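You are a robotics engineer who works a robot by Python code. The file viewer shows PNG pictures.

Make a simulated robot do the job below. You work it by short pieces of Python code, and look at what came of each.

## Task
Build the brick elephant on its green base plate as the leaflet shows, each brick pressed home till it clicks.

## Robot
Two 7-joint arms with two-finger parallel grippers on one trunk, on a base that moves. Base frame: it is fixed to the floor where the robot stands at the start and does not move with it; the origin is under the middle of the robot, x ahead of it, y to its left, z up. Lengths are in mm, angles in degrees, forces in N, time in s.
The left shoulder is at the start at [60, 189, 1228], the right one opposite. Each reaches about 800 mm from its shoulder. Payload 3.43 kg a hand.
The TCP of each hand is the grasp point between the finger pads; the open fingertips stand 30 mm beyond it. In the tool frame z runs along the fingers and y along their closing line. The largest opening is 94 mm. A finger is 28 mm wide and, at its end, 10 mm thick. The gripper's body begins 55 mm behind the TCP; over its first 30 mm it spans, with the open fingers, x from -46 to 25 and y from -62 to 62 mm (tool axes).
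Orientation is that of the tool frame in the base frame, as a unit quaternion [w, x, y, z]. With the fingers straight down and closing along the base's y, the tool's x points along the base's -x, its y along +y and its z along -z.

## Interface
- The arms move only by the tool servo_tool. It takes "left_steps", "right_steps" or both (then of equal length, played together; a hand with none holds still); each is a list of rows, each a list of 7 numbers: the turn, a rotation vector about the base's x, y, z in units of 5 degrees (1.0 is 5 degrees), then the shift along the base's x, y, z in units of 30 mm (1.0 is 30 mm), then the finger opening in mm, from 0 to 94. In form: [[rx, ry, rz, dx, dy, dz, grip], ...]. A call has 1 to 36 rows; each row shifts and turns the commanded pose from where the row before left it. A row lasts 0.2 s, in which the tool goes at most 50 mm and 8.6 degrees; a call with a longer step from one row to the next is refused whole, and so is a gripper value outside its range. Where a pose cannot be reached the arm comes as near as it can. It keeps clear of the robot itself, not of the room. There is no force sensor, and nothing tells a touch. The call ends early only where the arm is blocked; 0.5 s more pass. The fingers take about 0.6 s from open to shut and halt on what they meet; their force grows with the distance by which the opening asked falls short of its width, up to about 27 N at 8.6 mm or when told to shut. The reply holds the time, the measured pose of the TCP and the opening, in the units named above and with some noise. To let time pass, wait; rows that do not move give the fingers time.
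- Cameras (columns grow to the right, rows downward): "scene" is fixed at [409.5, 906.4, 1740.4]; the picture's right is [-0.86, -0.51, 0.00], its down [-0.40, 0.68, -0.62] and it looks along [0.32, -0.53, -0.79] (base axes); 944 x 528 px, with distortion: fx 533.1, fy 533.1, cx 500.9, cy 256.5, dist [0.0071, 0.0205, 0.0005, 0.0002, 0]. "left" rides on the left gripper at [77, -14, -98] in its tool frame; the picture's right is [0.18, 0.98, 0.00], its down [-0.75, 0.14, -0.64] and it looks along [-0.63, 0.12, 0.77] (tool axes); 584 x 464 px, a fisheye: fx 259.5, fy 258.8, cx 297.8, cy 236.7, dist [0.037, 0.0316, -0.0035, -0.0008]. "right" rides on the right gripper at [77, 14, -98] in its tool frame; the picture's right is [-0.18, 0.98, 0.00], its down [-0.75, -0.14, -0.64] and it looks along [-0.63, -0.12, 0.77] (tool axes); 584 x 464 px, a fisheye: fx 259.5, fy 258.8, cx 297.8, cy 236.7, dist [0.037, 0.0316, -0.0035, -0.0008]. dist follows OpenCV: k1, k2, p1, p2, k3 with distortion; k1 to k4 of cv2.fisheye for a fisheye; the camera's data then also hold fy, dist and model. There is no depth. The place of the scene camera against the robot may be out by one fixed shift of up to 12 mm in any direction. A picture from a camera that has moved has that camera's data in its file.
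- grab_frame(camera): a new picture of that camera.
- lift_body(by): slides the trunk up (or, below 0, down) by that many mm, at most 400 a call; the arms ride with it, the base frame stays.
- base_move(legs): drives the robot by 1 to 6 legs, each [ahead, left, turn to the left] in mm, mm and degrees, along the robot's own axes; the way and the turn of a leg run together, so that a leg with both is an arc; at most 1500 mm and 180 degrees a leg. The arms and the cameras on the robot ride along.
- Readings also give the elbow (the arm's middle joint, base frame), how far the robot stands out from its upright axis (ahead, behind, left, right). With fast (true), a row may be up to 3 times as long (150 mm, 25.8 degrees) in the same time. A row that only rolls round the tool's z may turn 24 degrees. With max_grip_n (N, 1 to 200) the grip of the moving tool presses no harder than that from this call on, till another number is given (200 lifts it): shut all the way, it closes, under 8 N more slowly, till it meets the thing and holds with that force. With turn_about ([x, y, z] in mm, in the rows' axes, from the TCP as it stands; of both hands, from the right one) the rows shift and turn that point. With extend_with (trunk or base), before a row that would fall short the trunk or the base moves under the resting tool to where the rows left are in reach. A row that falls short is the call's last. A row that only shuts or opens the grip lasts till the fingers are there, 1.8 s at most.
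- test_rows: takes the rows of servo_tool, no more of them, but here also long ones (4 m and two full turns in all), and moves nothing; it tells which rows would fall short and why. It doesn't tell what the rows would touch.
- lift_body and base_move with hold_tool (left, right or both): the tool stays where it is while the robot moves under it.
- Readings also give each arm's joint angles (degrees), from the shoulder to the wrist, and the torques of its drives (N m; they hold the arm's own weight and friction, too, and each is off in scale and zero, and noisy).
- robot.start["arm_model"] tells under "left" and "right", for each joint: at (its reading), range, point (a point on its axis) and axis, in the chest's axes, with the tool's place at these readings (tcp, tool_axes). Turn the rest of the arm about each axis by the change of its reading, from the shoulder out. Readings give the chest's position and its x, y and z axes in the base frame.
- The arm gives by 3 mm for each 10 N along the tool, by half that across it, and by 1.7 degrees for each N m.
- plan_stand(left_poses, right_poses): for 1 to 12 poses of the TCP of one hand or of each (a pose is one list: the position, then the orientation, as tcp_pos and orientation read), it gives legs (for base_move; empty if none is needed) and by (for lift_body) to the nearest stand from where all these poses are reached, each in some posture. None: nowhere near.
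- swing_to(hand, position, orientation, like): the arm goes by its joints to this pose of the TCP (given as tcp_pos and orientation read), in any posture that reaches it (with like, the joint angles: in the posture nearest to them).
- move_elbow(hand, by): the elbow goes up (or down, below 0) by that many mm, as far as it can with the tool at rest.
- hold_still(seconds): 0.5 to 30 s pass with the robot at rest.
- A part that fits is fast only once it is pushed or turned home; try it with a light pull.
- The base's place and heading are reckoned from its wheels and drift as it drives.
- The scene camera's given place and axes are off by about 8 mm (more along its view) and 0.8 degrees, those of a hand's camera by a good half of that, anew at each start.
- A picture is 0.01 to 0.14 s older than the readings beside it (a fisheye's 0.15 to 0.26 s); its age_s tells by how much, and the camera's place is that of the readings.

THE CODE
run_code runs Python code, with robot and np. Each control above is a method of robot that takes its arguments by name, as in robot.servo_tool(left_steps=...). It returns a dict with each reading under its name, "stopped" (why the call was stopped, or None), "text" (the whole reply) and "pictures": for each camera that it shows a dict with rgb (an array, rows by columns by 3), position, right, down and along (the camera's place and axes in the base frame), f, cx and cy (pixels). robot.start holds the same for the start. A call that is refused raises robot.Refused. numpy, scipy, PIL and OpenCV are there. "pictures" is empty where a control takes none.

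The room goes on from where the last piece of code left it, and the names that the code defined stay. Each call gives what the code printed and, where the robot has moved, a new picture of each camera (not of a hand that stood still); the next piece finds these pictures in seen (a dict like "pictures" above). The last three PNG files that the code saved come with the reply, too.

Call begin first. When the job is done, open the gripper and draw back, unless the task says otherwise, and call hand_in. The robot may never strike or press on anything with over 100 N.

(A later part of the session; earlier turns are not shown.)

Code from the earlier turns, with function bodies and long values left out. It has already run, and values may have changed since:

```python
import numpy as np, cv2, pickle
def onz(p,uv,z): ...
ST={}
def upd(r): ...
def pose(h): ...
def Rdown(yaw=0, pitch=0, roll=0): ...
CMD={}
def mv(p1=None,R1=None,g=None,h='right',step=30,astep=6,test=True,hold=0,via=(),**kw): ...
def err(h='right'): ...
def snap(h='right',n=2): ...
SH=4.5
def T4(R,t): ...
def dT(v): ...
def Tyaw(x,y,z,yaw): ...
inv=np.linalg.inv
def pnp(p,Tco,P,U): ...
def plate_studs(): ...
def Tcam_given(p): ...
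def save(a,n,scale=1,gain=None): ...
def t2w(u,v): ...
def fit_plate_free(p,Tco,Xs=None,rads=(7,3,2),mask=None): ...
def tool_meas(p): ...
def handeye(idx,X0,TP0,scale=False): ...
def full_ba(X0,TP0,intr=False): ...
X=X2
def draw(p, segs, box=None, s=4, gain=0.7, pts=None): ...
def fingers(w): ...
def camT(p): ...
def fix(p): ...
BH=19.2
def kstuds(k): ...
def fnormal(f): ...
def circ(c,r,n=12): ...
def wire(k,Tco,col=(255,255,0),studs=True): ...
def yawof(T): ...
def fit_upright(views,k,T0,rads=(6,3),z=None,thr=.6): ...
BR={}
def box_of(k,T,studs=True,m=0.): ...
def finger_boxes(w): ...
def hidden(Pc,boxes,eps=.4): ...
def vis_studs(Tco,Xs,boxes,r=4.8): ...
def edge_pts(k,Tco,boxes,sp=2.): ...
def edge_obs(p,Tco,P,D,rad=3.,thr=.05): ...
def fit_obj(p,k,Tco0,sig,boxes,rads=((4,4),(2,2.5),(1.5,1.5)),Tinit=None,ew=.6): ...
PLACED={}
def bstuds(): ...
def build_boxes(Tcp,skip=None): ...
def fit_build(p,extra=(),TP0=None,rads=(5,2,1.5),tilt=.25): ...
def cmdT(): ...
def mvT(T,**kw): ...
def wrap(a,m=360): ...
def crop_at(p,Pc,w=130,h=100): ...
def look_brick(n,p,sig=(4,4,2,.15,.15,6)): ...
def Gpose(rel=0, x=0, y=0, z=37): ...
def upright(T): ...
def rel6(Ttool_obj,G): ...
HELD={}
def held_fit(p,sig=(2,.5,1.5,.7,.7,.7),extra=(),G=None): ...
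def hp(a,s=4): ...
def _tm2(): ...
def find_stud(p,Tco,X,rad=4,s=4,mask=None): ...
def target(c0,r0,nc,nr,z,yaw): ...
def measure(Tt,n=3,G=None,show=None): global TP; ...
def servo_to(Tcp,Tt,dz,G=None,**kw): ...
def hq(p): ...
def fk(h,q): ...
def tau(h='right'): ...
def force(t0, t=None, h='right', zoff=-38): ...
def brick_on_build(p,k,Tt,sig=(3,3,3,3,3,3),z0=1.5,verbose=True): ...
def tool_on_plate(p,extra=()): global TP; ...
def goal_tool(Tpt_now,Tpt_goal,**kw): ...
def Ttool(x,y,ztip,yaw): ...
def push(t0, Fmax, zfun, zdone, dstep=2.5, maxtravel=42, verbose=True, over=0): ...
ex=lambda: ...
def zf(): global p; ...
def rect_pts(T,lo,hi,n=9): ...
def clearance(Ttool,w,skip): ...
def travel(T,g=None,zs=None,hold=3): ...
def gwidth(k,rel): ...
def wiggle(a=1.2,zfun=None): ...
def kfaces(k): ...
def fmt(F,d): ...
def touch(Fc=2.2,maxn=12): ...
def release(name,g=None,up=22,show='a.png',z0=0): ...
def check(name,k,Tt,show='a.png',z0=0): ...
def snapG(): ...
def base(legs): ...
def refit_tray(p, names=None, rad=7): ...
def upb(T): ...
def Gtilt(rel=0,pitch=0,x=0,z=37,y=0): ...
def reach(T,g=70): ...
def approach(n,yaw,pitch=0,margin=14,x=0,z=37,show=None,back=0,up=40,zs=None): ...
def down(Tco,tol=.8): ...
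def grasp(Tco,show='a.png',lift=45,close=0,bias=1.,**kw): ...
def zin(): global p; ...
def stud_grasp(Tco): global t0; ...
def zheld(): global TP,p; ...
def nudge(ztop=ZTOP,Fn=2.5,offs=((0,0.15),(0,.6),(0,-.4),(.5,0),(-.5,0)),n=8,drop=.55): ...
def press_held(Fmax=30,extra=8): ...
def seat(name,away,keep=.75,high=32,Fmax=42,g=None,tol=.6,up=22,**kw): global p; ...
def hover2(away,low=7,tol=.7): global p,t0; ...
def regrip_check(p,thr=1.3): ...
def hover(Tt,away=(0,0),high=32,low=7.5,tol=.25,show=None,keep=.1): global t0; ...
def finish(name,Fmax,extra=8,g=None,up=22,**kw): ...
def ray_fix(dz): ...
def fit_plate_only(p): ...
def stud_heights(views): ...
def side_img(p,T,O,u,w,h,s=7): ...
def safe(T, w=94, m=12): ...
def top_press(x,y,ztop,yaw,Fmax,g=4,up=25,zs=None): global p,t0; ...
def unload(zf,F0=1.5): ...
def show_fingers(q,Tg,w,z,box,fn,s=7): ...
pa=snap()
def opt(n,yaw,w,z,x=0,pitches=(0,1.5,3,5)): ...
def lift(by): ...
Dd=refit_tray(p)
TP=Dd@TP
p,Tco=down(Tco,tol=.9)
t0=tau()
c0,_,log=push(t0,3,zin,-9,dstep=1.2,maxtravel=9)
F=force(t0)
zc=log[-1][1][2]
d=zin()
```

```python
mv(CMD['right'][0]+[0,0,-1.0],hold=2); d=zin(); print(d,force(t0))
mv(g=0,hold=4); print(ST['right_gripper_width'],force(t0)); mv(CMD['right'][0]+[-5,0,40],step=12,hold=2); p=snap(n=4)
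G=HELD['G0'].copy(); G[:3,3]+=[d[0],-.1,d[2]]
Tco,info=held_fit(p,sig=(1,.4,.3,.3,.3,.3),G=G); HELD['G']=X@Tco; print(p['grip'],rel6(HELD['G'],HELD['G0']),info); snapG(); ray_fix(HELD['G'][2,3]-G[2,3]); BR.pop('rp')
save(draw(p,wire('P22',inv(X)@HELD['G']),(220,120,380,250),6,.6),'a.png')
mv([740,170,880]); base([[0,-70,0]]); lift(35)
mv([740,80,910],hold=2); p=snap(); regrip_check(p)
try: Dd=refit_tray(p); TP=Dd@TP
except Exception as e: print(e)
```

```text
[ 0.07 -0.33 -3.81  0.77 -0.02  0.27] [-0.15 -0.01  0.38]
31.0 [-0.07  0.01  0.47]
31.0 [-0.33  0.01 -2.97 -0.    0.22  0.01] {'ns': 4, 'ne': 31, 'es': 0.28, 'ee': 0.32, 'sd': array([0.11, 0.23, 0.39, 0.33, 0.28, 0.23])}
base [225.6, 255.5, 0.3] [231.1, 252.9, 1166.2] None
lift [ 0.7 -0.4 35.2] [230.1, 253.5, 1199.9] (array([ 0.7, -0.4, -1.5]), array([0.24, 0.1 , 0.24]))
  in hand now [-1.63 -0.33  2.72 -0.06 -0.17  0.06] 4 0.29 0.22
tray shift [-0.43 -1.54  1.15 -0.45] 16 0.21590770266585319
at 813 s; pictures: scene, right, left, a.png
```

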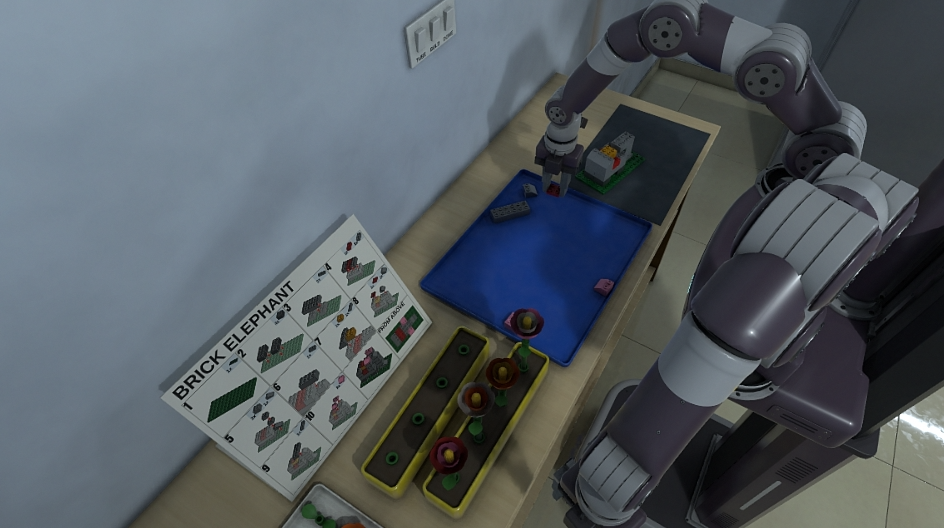

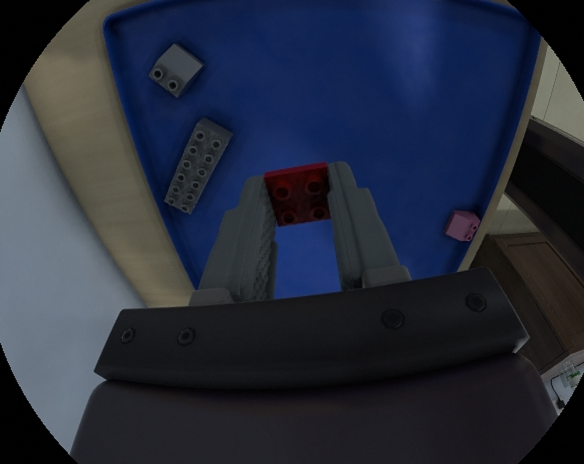

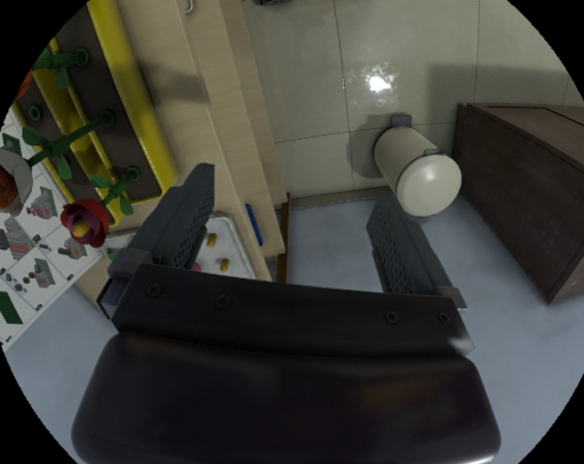

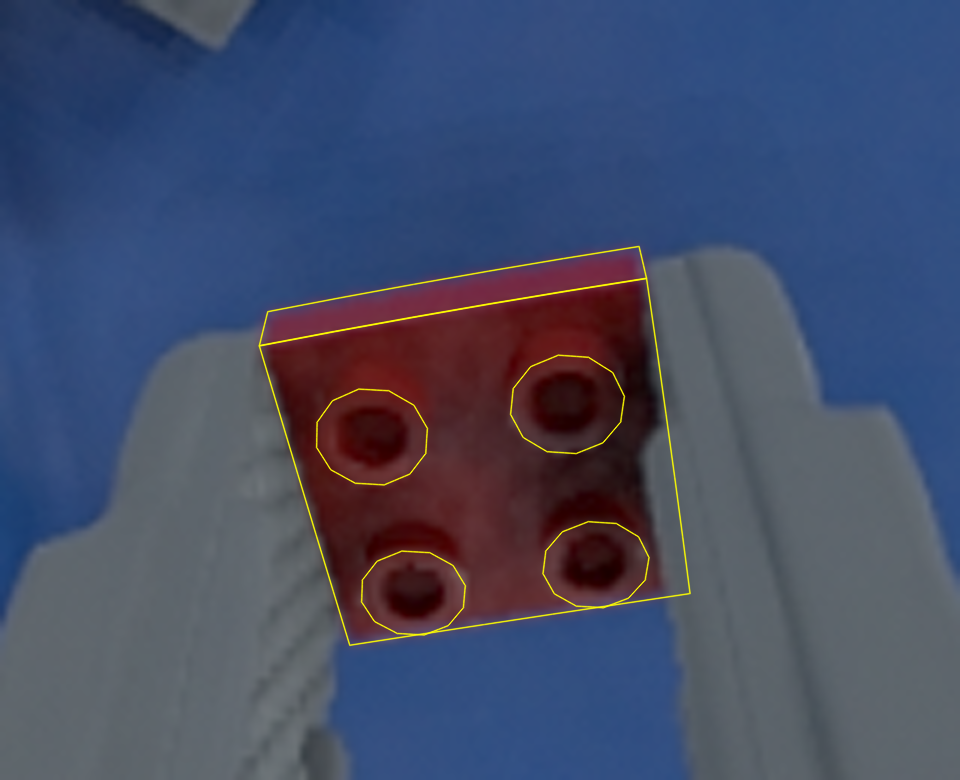

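```python
Tt=target(3,2,2,2,4*BH,180+HELD['rel'])
p,Tcp,d=hover(Tt,away=(2,0),keep=1,tol=.7,high=25,show='c.png')
finish('redplate',22,extra=7,g=44)
```

```text
brick-target (plate axes) [ 2.8  -3.43 27.13  0.16  0.25  0.15] studs 22 0.12 | err [-0.69  1.05 -0.16] grip 31.0
  in hand now [-0.92 -0.1   1.79 -0.12  0.05 -0.02] 4 0.28 0.27
  brick-target (plate axes) [ 1.41  1.49 19.21  0.06  0.24 -0.39] studs 22 0.18 | err [ 0.3   1.02 -0.72] grip 31.0
  brick-target (plate axes) [ 3.21 -1.2   8.02 -0.12 -0.4   0.15] studs 21 0.17 | err [-0.64 -1.15 -1.43] grip 31.0
  brick-target (plate axes) [ 2.38  0.72  7.23 -0.17  0.22  0.14] studs 21 0.19 | err [-0.57 -1.16 -1.8 ] grip 31.0
  brick-target (plate axes) [ 1.53 -0.33  7.45  0.18 -0.12 -0.35] studs 21 0.19 | err [-0.7  -0.93 -2.87] grip 31.0
  brick-target (plate axes) [ 2.21 -0.11  7.29  0.07 -0.08  0.13] studs 21 0.19 | err [-1.69 -0.82 -1.52] grip 31.0
  touch F [-0.4  0.6 -5.8] d [ 2.11 -0.23  4.86  0.18 -0.02  0.18]
ray fix -0.4617732945264148
   nudge (0, 0.15) F [-0.4  0.6 -5.8] d [ 1.83 -0.18  4.4   0.18 -0.02  0.18] [ 0. -0.]
   nudge (0, 0.15) F [ 1.4  1.8 -6.1] d [ 1.82 -0.2   4.4   0.18 -0.    0.17] [-0.4  0.5]
   nudge (0, 0.15) F [ 1.   0.9 -4.5] d [ 1.45 -0.1   4.25  0.09 -0.09  0.2 ] [ 0.3 -0.1]
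   nudge (0, 0.15) F [ 0.2 -0.5 -1.4] d [ 0.55  0.06  4.35  0.09 -0.09  0.23] [0.6 0.8]
   nudge (0, 0.15) F [ 1.7  0.  -1.8] d [-0.14  0.19  3.58  0.07 -0.13  0.11] [0.5 0.2]
drop
   travel 2.0 F [ 0.34 -2.06 -4.03] z [-0.13  0.21  3.25  0.04 -0.13  0.08]
   travel 4.0 F [ 1.15 -1.52 -7.39] z [-0.11  0.23  3.06  0.13 -0.09  0.05]
   travel 6.0 F [ 0.64 -0.13 -8.23] z [-0.13  0.23  2.64  0.34 -0.17  0.02]
   travel 8.0 F [ 1.04 -0.33 -9.57] z [-0.13  0.24  1.02  0.34 -0.18  0.03]
   travel 10.0 F [  1.81   0.06 -14.16] z [-0.14  0.23  0.15  0.31 -0.16  0.05]
   travel 2.0 F [  1.47   0.32 -15.73] z [-0.15  0.21  0.16  0.29 -0.08  0.06]
   travel 4.0 F [  1.8    0.11 -20.42] z [-0.16  0.22  0.06  0.28 -0.04  0.05]
   travel 6.0 F [  1.84   1.45 -26.45] z [-0.17  0.21  0.02  0.39 -0.1   0.06]
  travel in 3.56
  in hand slip [-1.38 -0.16  2.1  -0.23 -1.14  0.06] plate [ 693.64 -187.01  768.89] -103.1
  unloaded F [-0.8 -0.3  1.1] d [-0.14  0.32  0.03  0.21 -0.11  0.05]
  on build [-0.28  0.42  0.21  1.34  0.6  -0.12] 21 {'ns': 4, 'ne': 60, 'es': 0.27, 'ee': 0.39, 'sd': array([0.13, 0.26, 0.47, 0.76, 0.76, 0.31])}
at 834 s; pictures: scene, right, c.png, a.png
```

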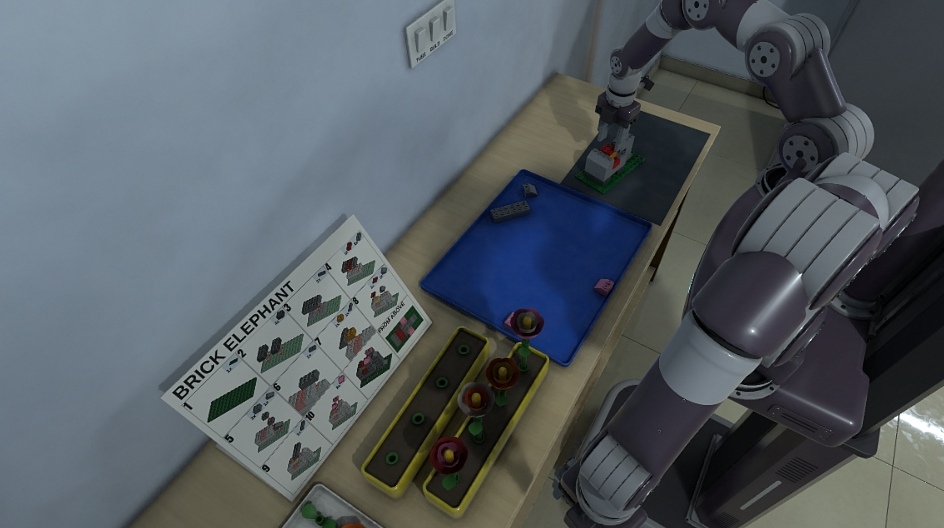

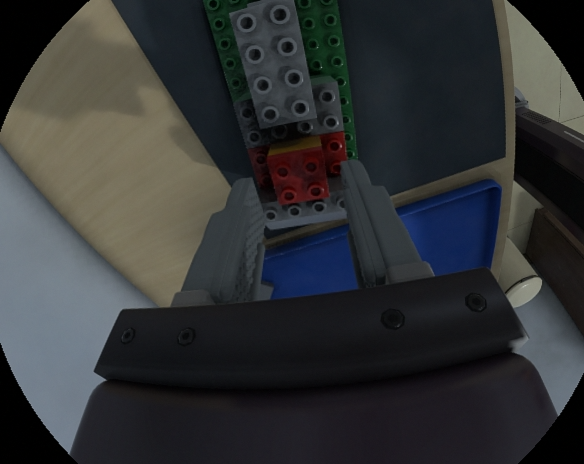

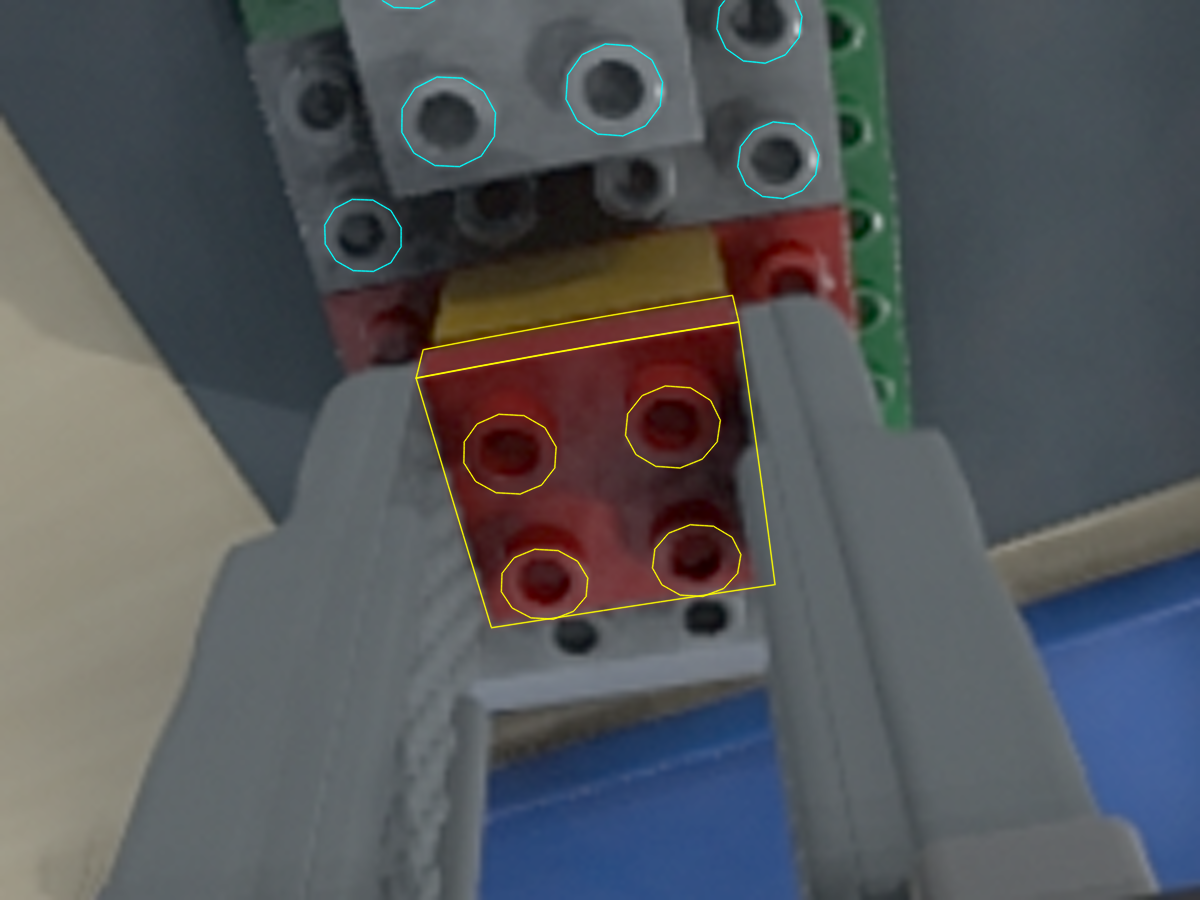

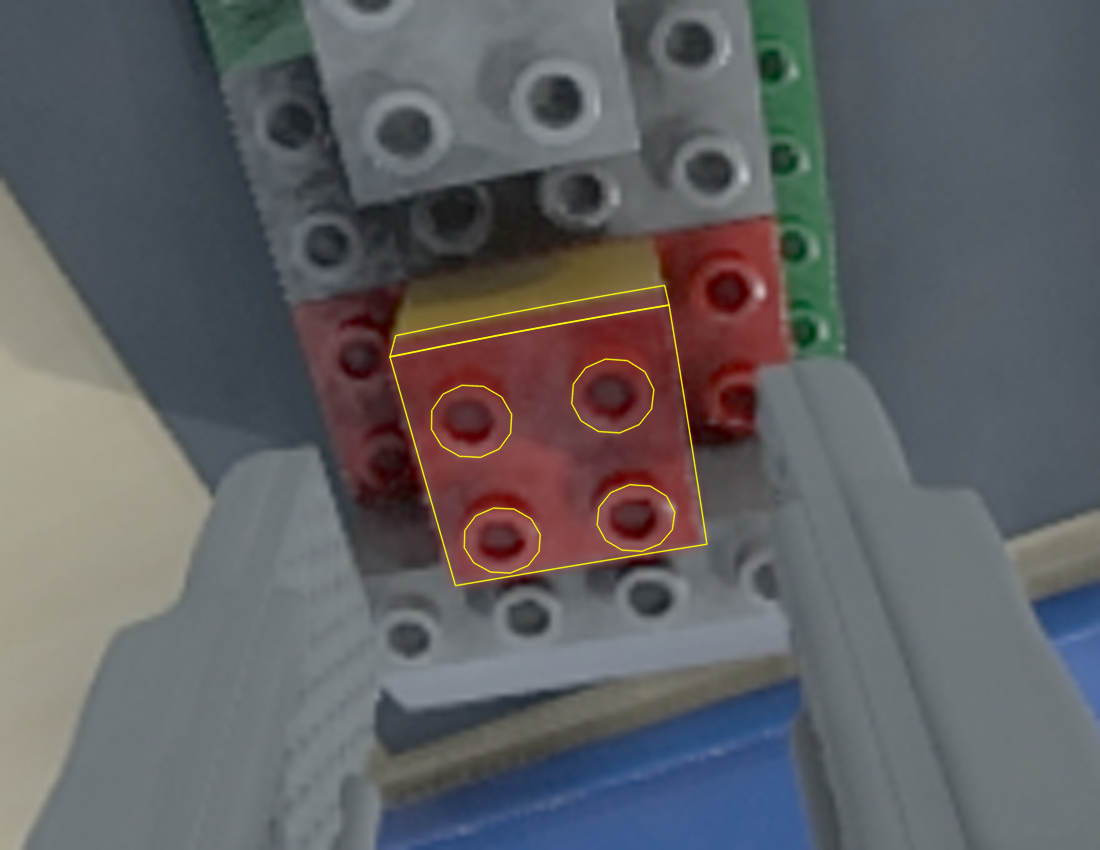

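```python
top_press(-32,0,4*BH+6.4+SH,180,22,g=5,zs=895)
travel(T4(Rdown(41,3),[760,0,900]),g=56)
p,Tco,info=approach('s22',41,pitch=3,z=34.5,x=2,margin=11,zs=860); grasp(Tco,show='b.png',bias=.7)
mv(CMD['right'][0]+[-80,0,40])
Tt=target(8,2,2,2,4*BH,180+HELD['rel']); print(yawof(Tt))
p,Tcp,d=hover(Tt,away=(0,2),keep=1,tol=.7,high=27,show='c.png')
```

```text
start [1.21 0.61 4.23]
  F,z [(-1, 3.93), (2, -0.14), (6, -0.12), (12, -0.15), (17, -0.17), (24, -0.17)] xy [0.35 0.05]
s22 rel 180 tool [833.97  12.86 801.42] 40.73397946548208 clear ([(11.4, 'l1'), (286.4, 'p2')], array([804.01, -19.11]), array([866.3 ,  46.87]))
  hover [-1.25 -2.51 39.64  0.06  0.03 -1.08] {'ns': 2, 'ne': 78, 'es': 0.27, 'ee': 0.15, 'sd': array([0.21, 0.08, 0.44, 0.15, 0.15, 0.3 ])}
  down [ 1.34  1.79  1.06  0.02 -0.24 -0.23] 2 78 0.24
  down [-1.2  -0.65 -0.75 -0.01 -0.22 -0.21] 2 78 0.26
  down [ 0.06 -0.02 -0.03  0.01 -0.08  0.3 ] 2 78 0.27
  held 30.5 [-0.35  0.08  0.13 -0.05 -0.17  0.07] {'ns': 2, 'ne': 48, 'es': 0.36, 'ee': 0.39, 'sd': array([0.18, 0.12, 0.29, 0.27, 0.31, 0.25])}
-1.4033418597069752e-14
  brick-target (plate axes) [ 0.35  1.79 29.18  0.06  0.03  0.3 ] studs 23 0.1 | err [ 0.72 -0.31 -1.47] grip 30.5
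  in hand now [-0.7   0.17  1.11 -0.13 -0.1   0.34] 2 0.27 0.46
  brick-target (plate axes) [ 0.56  1.13 21.7   0.19  0.07  0.2 ] studs 24 0.11 | err [ 1.29 -1.9  -4.69] grip 30.5
  brick-target (plate axes) [ 0.13  2.89  7.95  0.19  0.09 -0.32] studs 21 0.11 | err [ 1.34 -2.14 -1.69] grip 30.5
  brick-target (plate axes) [-0.8   1.26  6.85 -0.25  0.38  0.24] studs 22 0.12 | err [-0.74 -1.89 -2.64] grip 30.5
  brick-target (plate axes) [ 0.21  2.34  7.93  0.14 -0.1   0.02] studs 20 0.14 | err [-0.19 -1.6  -3.09] grip 30.5
at 864 s; pictures: scene, right, b.png, c.png
```

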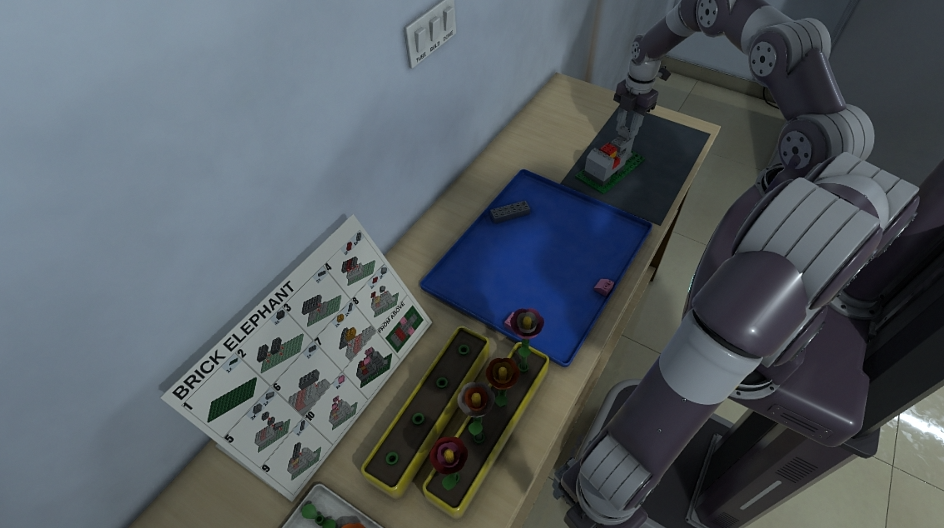

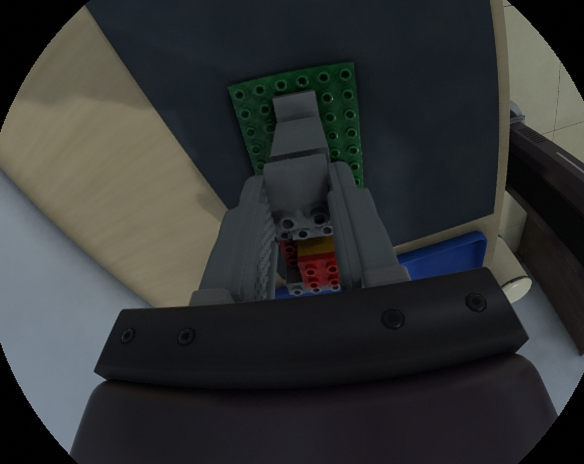

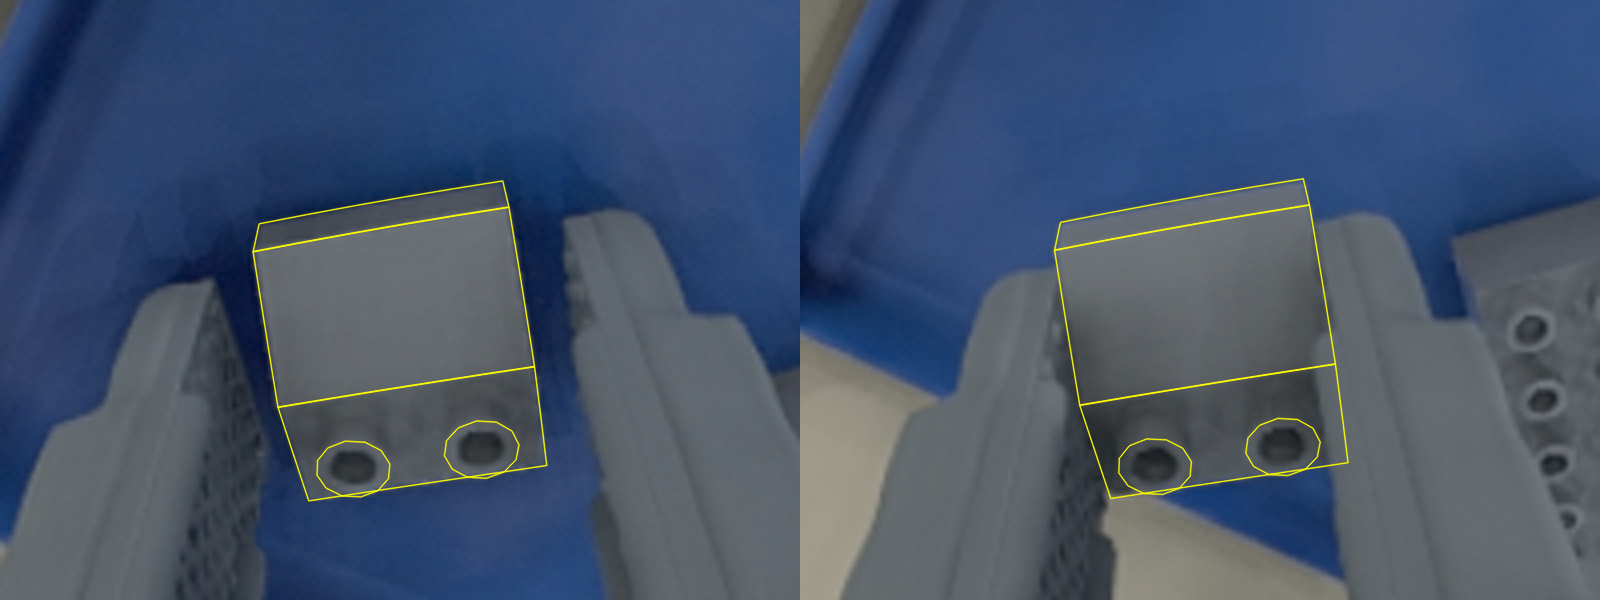

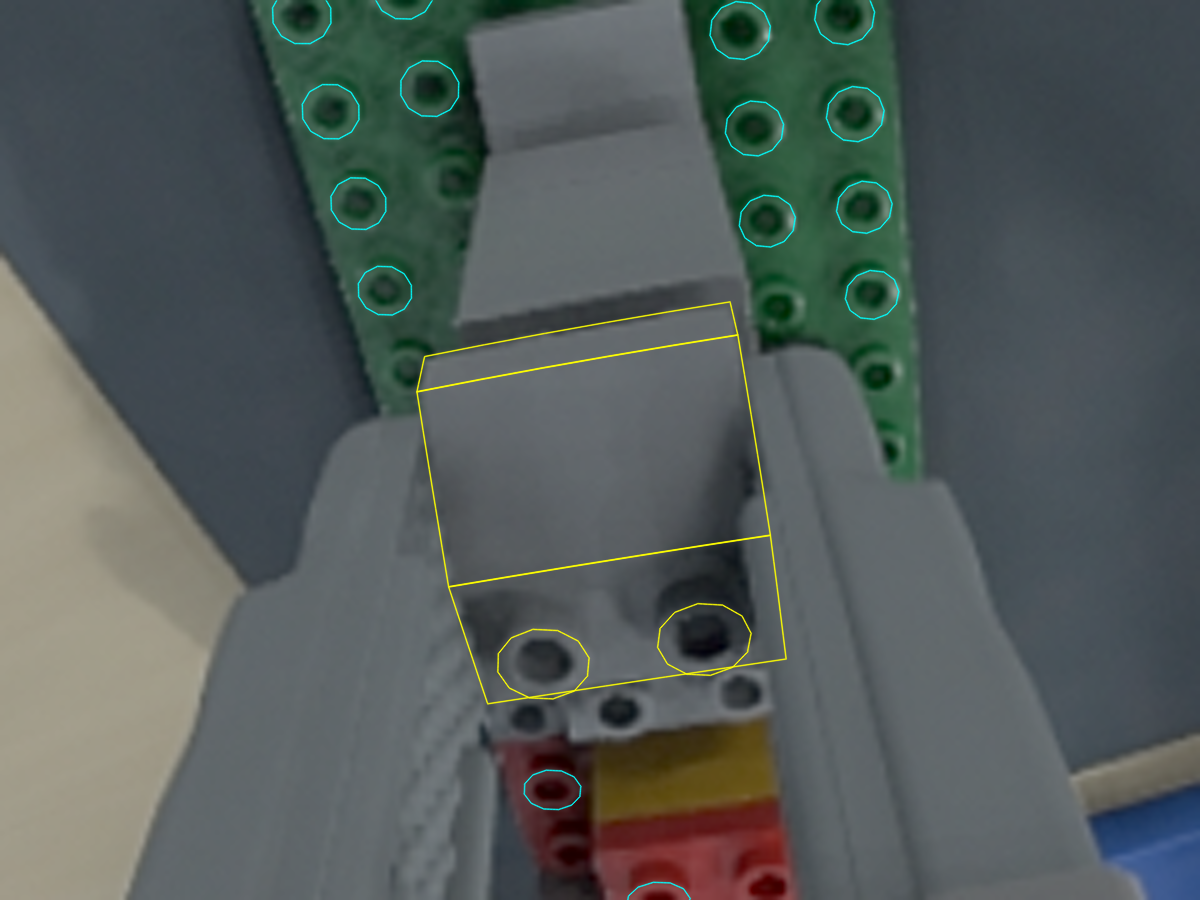

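```python
finish('brow',22,extra=7,g=44)
if 'brow' in PLACED: top_press(42,0,5*BH+SH,180,22,g=5,zs=915)
```

```text
touch F [-0.6 -0.2 -5. ] d [ 0.51  1.06  5.35  0.1  -0.14  0.02]
ray fix -0.9491425324665865
   nudge (0, 0.15) F [-0.6 -0.2 -5. ] d [-0.1   1.16  4.42  0.1  -0.12  0.02] [ 0. -0.]
   nudge (0, 0.15) F [-0.9 -0.2 -4.7] d [-0.11  1.08  4.39  0.12 -0.11  0.02] [-0.9 -0.2]
   nudge (0, 0.15) F [-1.  -0.4 -1.2] d [-0.49  0.21  4.18  0.07 -0.11  0.04] [-0.4  0.1]
   nudge (0, 0.15) F [-0.2 -1.  -0.6] d [-0.29 -0.06  3.61  0.03 -0.1   0.24] [-1.2  0.2]
drop
   travel 2.0 F [ 0.1  -1.69 -3.98] z [-0.28 -0.09  3.57  0.05 -0.1   0.2 ]
   travel 4.0 F [ 1.23 -1.02 -5.74] z [-0.33 -0.06  3.1   0.04 -0.14  0.18]
   travel 6.0 F [  2.32  -1.47 -10.64] z [-0.26 -0.01  2.73  0.06 -0.19  0.2 ]
   travel 8.0 F [  1.83  -0.32 -10.44] z [-0.35 -0.01  1.25  0.13 -0.34  0.23]
   travel 10.0 F [  1.38   0.63 -12.  ] z [-0.37 -0.05  0.22  0.16 -0.36  0.18]
   travel 2.0 F [  0.07  -0.46 -15.9 ] z [-0.3  -0.03  0.18  0.18 -0.2   0.19]
   travel 4.0 F [ -0.77   0.16 -20.03] z [-0.42 -0.02  0.08  0.17 -0.2   0.21]
  travel in 3.53
  in hand slip [-0.05  0.06  0.28  0.08  0.01  0.74] plate [ 693.28 -188.24  769.23] -103.3
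  unloaded F [ 0.5 -0.2  0.1] d [-0.34  0.    0.16  0.04 -0.15  0.22]
  on build [ 0.2   0.1   0.5   0.61 -0.66 -0.23] 26 {'ns': 2, 'ne': 62, 'es': 0.44, 'ee': 0.21, 'sd': array([0.32, 0.23, 0.43, 0.77, 0.96, 0.51])}
  start [-0.47 -0.29  4.36]
  F,z [(1, 4.12), (0, 0.66), (3, 0.2), (8, 0.01), (13, -0.07), (19, -0.12), (23, -0.17)] xy [-0.46 -0.45]
at 885 s; pictures: scene, right, a.png
```

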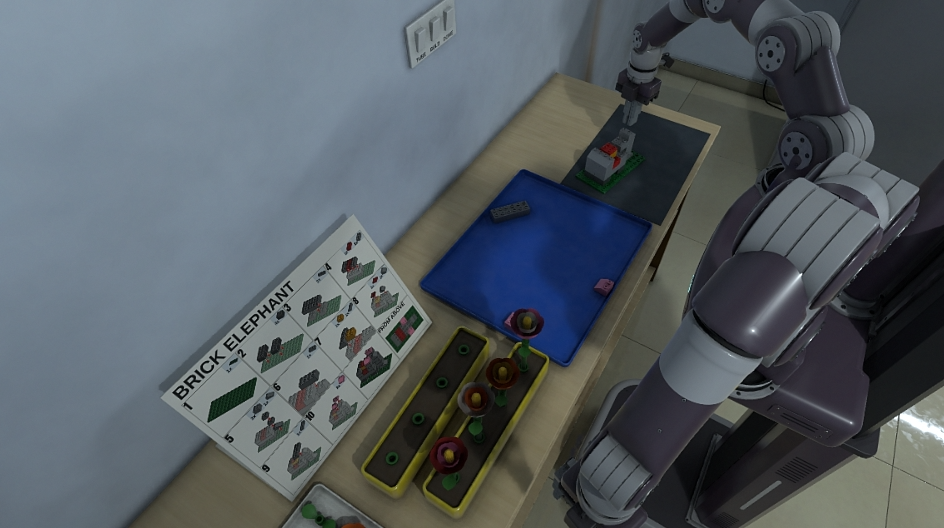

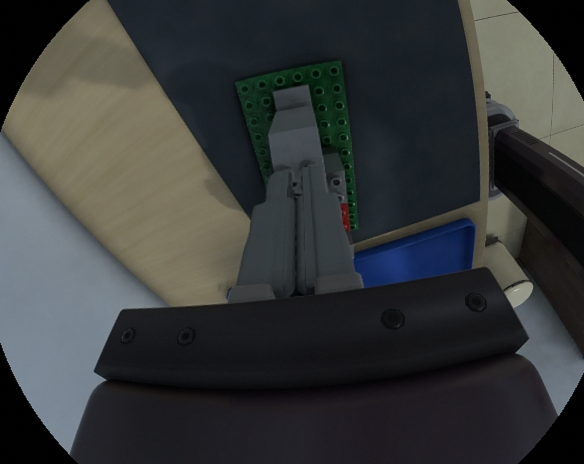

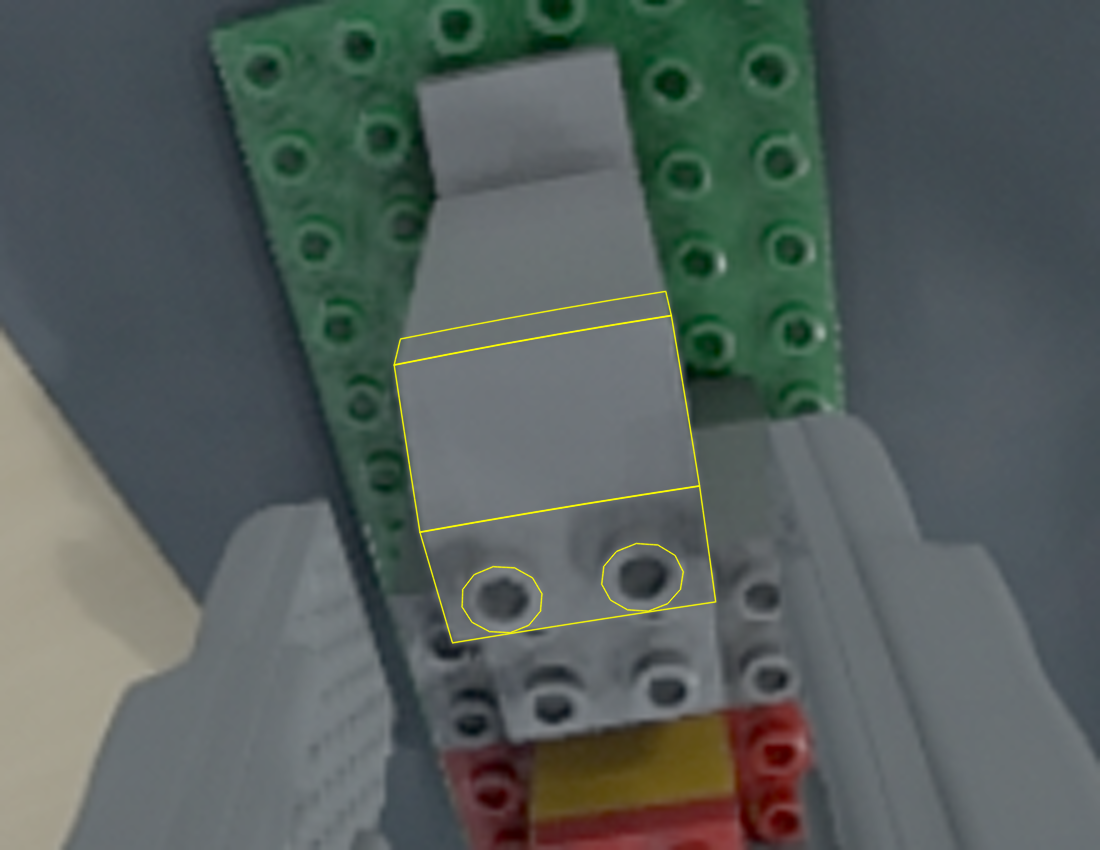

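```python
ZS=960
travel(T4(Rdown(-38),[720,60,930]),g=94); lift(-33)
mv([790,100,880],hold=2); p=snap(); Tco,info=look_brick('l1',p); BR['l1'][1]=camT(p)@Tco; print(BR['l1'][1][:3,3],info)
opt('l1',-38,94,47,0,(0,))
p,Tco,info=approach('l1',-38,z=49.3,zs=855,up=30); stud_grasp(Tco)
mv(CMD['right'][0]+[-110,-30,30]); lift(33)
```

```text
lift [  1.4  -0.4 -31.5] [231.4, 252.6, 1173.3] (array([-0.3, -2.9, -1.8]), array([-0.25, -0.03,  0.3 ]))
[840.94 106.85 765.32] {'ns': 8, 'ne': 120, 'es': 0.13, 'ee': 0.15, 'sd': array([0.08, 0.18, 0.36, 0.15, 0.16, 0.13])}
l1 -38 0 [True, True] [(258.0, 'p2'), (274.1, 'p1')]
l1 rel 90 tool [840.94 106.85 814.62] -38.62888390928038 clear ([(258.0, 'p2'), (274.1, 'p1')], array([794.42,  53.58]), array([887.46, 160.12]))
  hover [ 1.35  3.48 27.53 -0.2  -1.03  0.2 ] {'ns': 12, 'ne': 150, 'es': 0.13, 'ee': 0.16, 'sd': array([0.05, 0.07, 0.15, 0.15, 0.13, 0.08])}
  down [-0.05 -0.73  1.06 -0.37 -0.64 -0.41] 12 122 0.15
  down [-0.44  0.07  0.27 -0.31 -0.58  0.15] 12 122 0.15
89.3 [-0.47 -0.12  0.32 -0.03 -0.45  0.1 ]
   travel 1.5 F [-0.84 -0.46 -2.81] z [-0.5  -0.13  0.34 -0.01 -0.5   0.11]
   travel 3.0 F [ 0.93  0.06 -4.95] z [-0.48 -0.05 -0.14 -0.17 -0.52  0.15]
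   travel 4.5 F [ 1.25  0.36 -7.75] z [-0.45 -0.04 -0.28 -0.21 -0.49  0.13]
88.7 [-0.42 -0.03 -0.43 -0.24 -0.48  0.1 ]
88.7 [-0.21 -0.16 -0.47 -0.02 -0.15  0.22] {'ns': 12, 'ne': 122, 'es': 0.25, 'ee': 0.2, 'sd': array([0.07, 0.08, 0.13, 0.16, 0.18, 0.1 ])}
lift [ 1.1 -1.  32.9] [230.6, 253.8, 1203.7] (array([-1.04, -4.71, -3.24]), array([-0.51, -0.07,  0.24]))
at 908 s; pictures: scene, right, a.png
```

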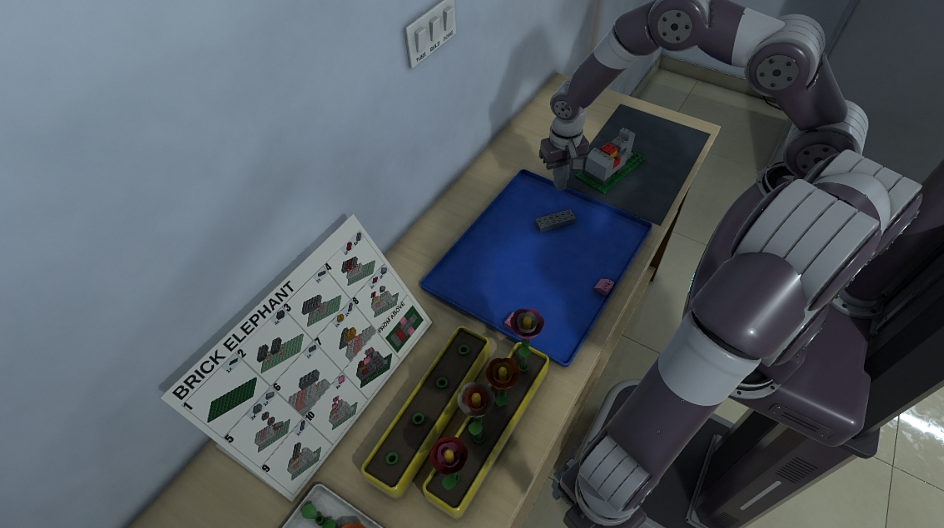

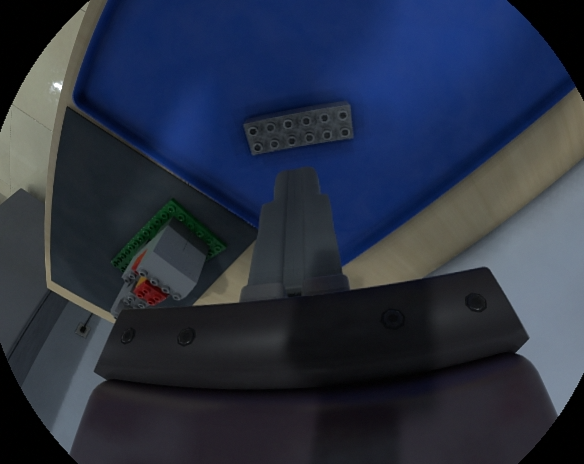

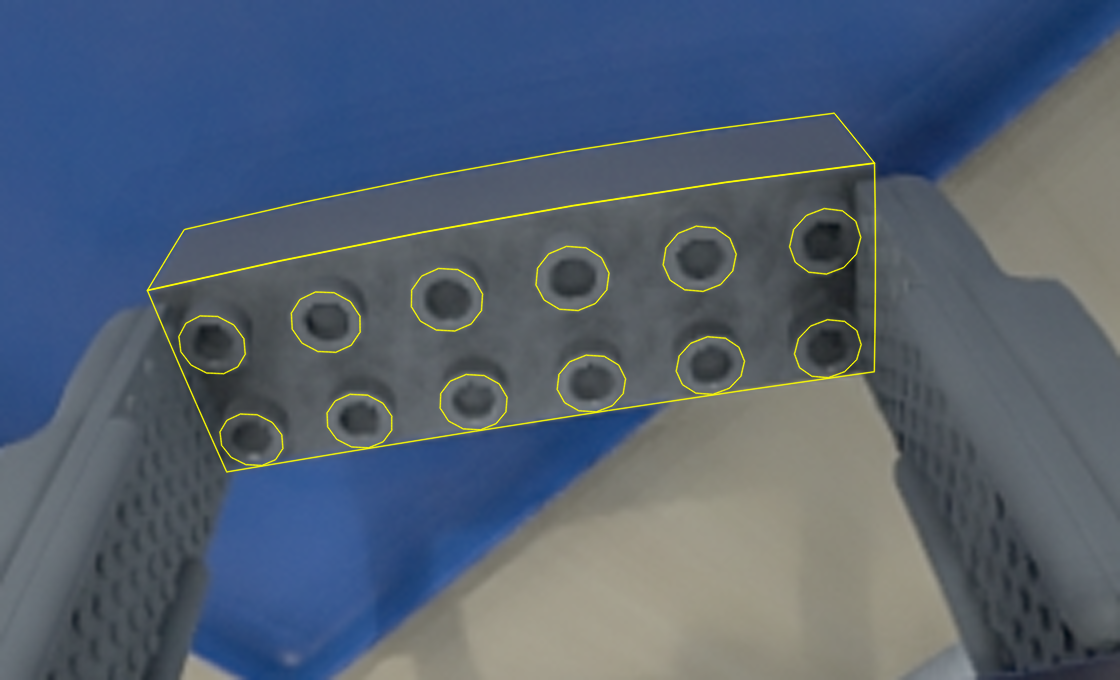

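```python
import inspect
p=snap(n=3)
print(p.keys())
print(onz(p,(299,128),789))
from PIL import Image
Image.fromarray(np.clip(p['rgb'],0,255).astype(np.uint8)).resize((1168,928),Image.LANCZOS).save('a.png')
```

```text
dict_keys(['position', 'right', 'down', 'along', 'f', 'cx', 'cy', 'fy', 'dist', 'model', 'age_s', 'rgb', 'tcp', 'Rt', 'cmd', 'grip', 'q'])
[722.73  83.28 789.  ]
at 908 s; pictures: a.png
```

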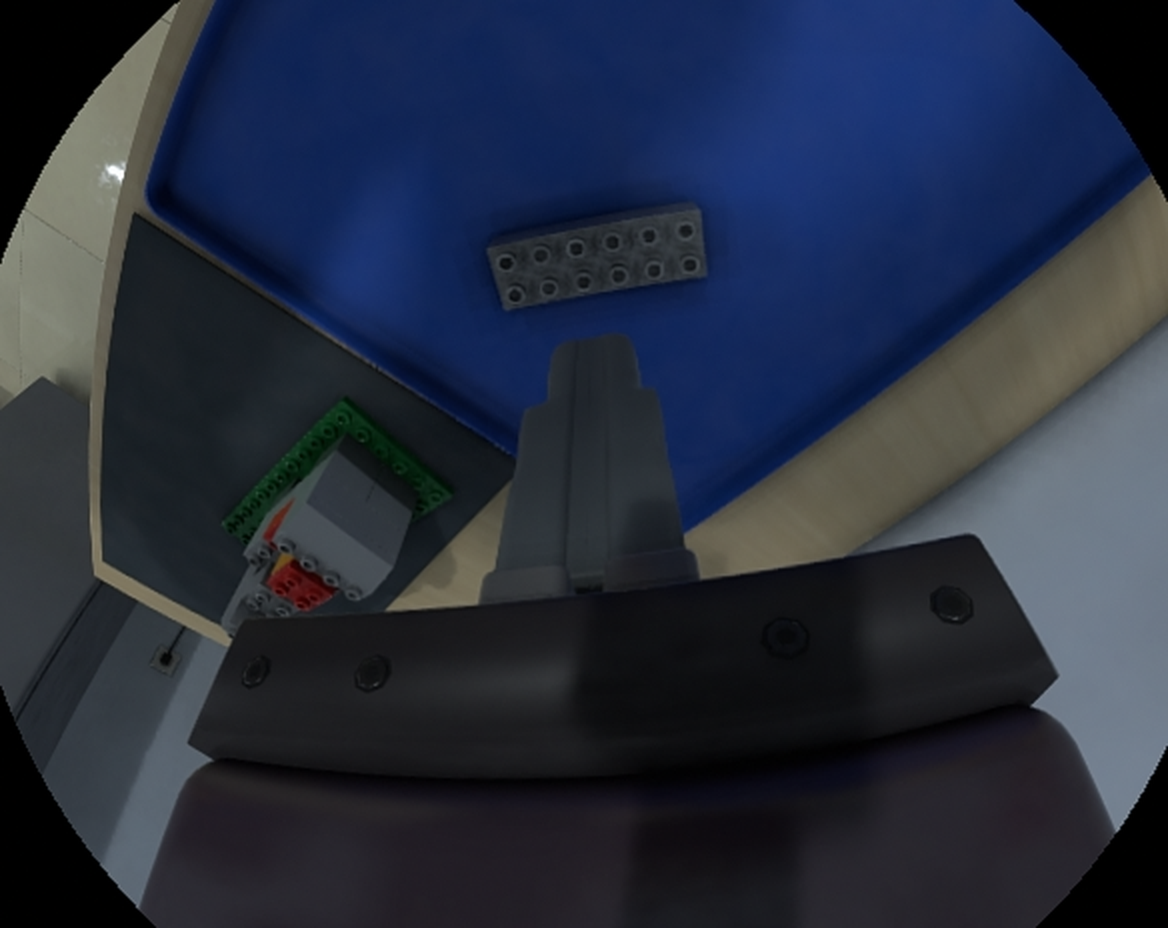

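```python
a=onz(p,(506/2,262/2),789); b=onz(p,(686/2,230/2),789); c=onz(p,(515/2,295/2),789); d=onz(p,(690/2,265/2),789)
ctr=(a+b+c+d)/4; dv=(b+d-a-c)/2; yw=np.degrees(np.arctan2(dv[1],dv[0])); print(ctr,yw,np.linalg.norm(dv))
BR['l1']=['B62',Tyaw(ctr[0],ctr[1],765,yw)]
r=look_brick('l1',p); print(r)
print(BR['l1'])
import dis
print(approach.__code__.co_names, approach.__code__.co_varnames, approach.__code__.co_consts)
dis.dis(approach)
```

```text
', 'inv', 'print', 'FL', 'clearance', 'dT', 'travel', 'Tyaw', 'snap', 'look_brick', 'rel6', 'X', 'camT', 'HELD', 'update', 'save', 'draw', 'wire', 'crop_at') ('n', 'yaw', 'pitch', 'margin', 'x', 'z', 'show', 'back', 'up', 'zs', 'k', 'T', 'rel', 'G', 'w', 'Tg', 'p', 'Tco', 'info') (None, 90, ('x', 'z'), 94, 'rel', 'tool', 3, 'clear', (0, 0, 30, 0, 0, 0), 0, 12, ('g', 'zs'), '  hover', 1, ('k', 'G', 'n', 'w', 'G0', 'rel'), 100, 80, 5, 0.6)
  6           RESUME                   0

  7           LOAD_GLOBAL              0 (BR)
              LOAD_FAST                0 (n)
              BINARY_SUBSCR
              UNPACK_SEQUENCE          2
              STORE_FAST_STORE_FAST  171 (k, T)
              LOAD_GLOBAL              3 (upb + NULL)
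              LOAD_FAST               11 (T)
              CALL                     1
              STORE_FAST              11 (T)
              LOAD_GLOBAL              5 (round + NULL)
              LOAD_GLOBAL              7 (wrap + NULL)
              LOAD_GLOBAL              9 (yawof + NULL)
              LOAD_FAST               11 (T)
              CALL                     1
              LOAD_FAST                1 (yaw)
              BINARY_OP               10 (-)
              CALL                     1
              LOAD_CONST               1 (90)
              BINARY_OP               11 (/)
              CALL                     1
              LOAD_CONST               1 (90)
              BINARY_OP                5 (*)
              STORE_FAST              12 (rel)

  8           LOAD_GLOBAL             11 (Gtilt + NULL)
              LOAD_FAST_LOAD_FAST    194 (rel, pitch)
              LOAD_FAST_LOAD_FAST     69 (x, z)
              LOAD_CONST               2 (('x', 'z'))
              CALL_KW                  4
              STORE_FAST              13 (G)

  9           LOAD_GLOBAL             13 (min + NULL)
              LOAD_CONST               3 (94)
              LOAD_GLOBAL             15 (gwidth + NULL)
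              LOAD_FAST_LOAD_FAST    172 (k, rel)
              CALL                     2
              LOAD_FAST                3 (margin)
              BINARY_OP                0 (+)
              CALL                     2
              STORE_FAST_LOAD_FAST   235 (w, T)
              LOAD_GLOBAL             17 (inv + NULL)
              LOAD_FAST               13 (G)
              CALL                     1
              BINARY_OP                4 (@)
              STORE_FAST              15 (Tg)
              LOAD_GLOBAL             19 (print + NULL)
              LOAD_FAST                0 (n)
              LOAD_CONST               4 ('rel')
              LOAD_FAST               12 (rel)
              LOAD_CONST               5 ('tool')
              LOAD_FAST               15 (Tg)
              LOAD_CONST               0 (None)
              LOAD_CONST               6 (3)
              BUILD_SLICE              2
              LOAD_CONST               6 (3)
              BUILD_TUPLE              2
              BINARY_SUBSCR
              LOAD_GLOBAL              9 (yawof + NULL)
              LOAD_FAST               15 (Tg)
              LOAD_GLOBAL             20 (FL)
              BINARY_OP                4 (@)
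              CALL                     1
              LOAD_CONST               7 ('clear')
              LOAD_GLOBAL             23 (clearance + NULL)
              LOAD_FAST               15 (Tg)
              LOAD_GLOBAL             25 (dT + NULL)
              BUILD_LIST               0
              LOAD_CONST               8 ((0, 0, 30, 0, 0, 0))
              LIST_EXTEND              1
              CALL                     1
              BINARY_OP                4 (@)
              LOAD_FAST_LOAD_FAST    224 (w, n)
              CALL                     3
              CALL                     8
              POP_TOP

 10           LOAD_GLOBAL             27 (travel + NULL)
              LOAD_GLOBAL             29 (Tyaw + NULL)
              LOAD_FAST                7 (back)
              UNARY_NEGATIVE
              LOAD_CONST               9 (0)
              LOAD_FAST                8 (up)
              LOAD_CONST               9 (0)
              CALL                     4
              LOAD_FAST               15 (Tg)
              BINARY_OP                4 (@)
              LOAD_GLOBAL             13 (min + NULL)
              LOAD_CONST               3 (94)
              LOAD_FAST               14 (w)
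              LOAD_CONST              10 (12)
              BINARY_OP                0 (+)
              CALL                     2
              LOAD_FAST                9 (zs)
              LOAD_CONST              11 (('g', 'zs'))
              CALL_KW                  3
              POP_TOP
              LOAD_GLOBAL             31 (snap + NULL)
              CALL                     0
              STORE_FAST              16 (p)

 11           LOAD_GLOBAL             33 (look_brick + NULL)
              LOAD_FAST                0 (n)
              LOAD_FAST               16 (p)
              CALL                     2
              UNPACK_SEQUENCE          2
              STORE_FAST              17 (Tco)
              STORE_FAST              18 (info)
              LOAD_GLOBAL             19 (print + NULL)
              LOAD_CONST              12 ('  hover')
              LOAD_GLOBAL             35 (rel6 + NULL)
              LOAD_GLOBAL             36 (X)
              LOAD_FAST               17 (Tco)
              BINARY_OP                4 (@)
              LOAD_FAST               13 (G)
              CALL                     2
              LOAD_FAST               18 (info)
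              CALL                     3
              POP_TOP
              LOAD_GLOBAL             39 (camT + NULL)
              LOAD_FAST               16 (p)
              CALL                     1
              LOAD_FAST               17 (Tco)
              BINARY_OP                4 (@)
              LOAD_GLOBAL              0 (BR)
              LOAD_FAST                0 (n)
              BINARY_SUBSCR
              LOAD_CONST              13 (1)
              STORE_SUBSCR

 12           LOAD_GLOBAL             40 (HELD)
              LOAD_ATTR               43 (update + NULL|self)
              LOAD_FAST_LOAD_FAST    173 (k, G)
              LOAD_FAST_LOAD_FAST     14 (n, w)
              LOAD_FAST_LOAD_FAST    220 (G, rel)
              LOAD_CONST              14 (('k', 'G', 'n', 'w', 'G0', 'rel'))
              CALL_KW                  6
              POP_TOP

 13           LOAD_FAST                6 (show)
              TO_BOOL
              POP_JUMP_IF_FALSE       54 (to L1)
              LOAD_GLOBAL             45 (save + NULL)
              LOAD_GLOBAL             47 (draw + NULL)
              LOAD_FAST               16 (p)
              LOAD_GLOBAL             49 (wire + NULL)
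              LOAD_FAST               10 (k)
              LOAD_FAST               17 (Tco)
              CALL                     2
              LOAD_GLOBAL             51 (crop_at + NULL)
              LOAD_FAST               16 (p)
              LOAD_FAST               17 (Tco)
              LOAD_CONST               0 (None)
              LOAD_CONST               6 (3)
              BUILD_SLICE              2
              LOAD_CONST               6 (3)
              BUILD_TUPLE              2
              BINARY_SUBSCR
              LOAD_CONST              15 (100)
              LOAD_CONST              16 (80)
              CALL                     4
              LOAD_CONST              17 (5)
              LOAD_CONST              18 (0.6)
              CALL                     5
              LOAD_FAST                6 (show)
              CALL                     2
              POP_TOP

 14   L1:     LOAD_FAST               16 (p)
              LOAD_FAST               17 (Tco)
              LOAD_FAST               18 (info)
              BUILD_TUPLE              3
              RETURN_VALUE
at 908 s; pictures: none, as the robot has not moved
```

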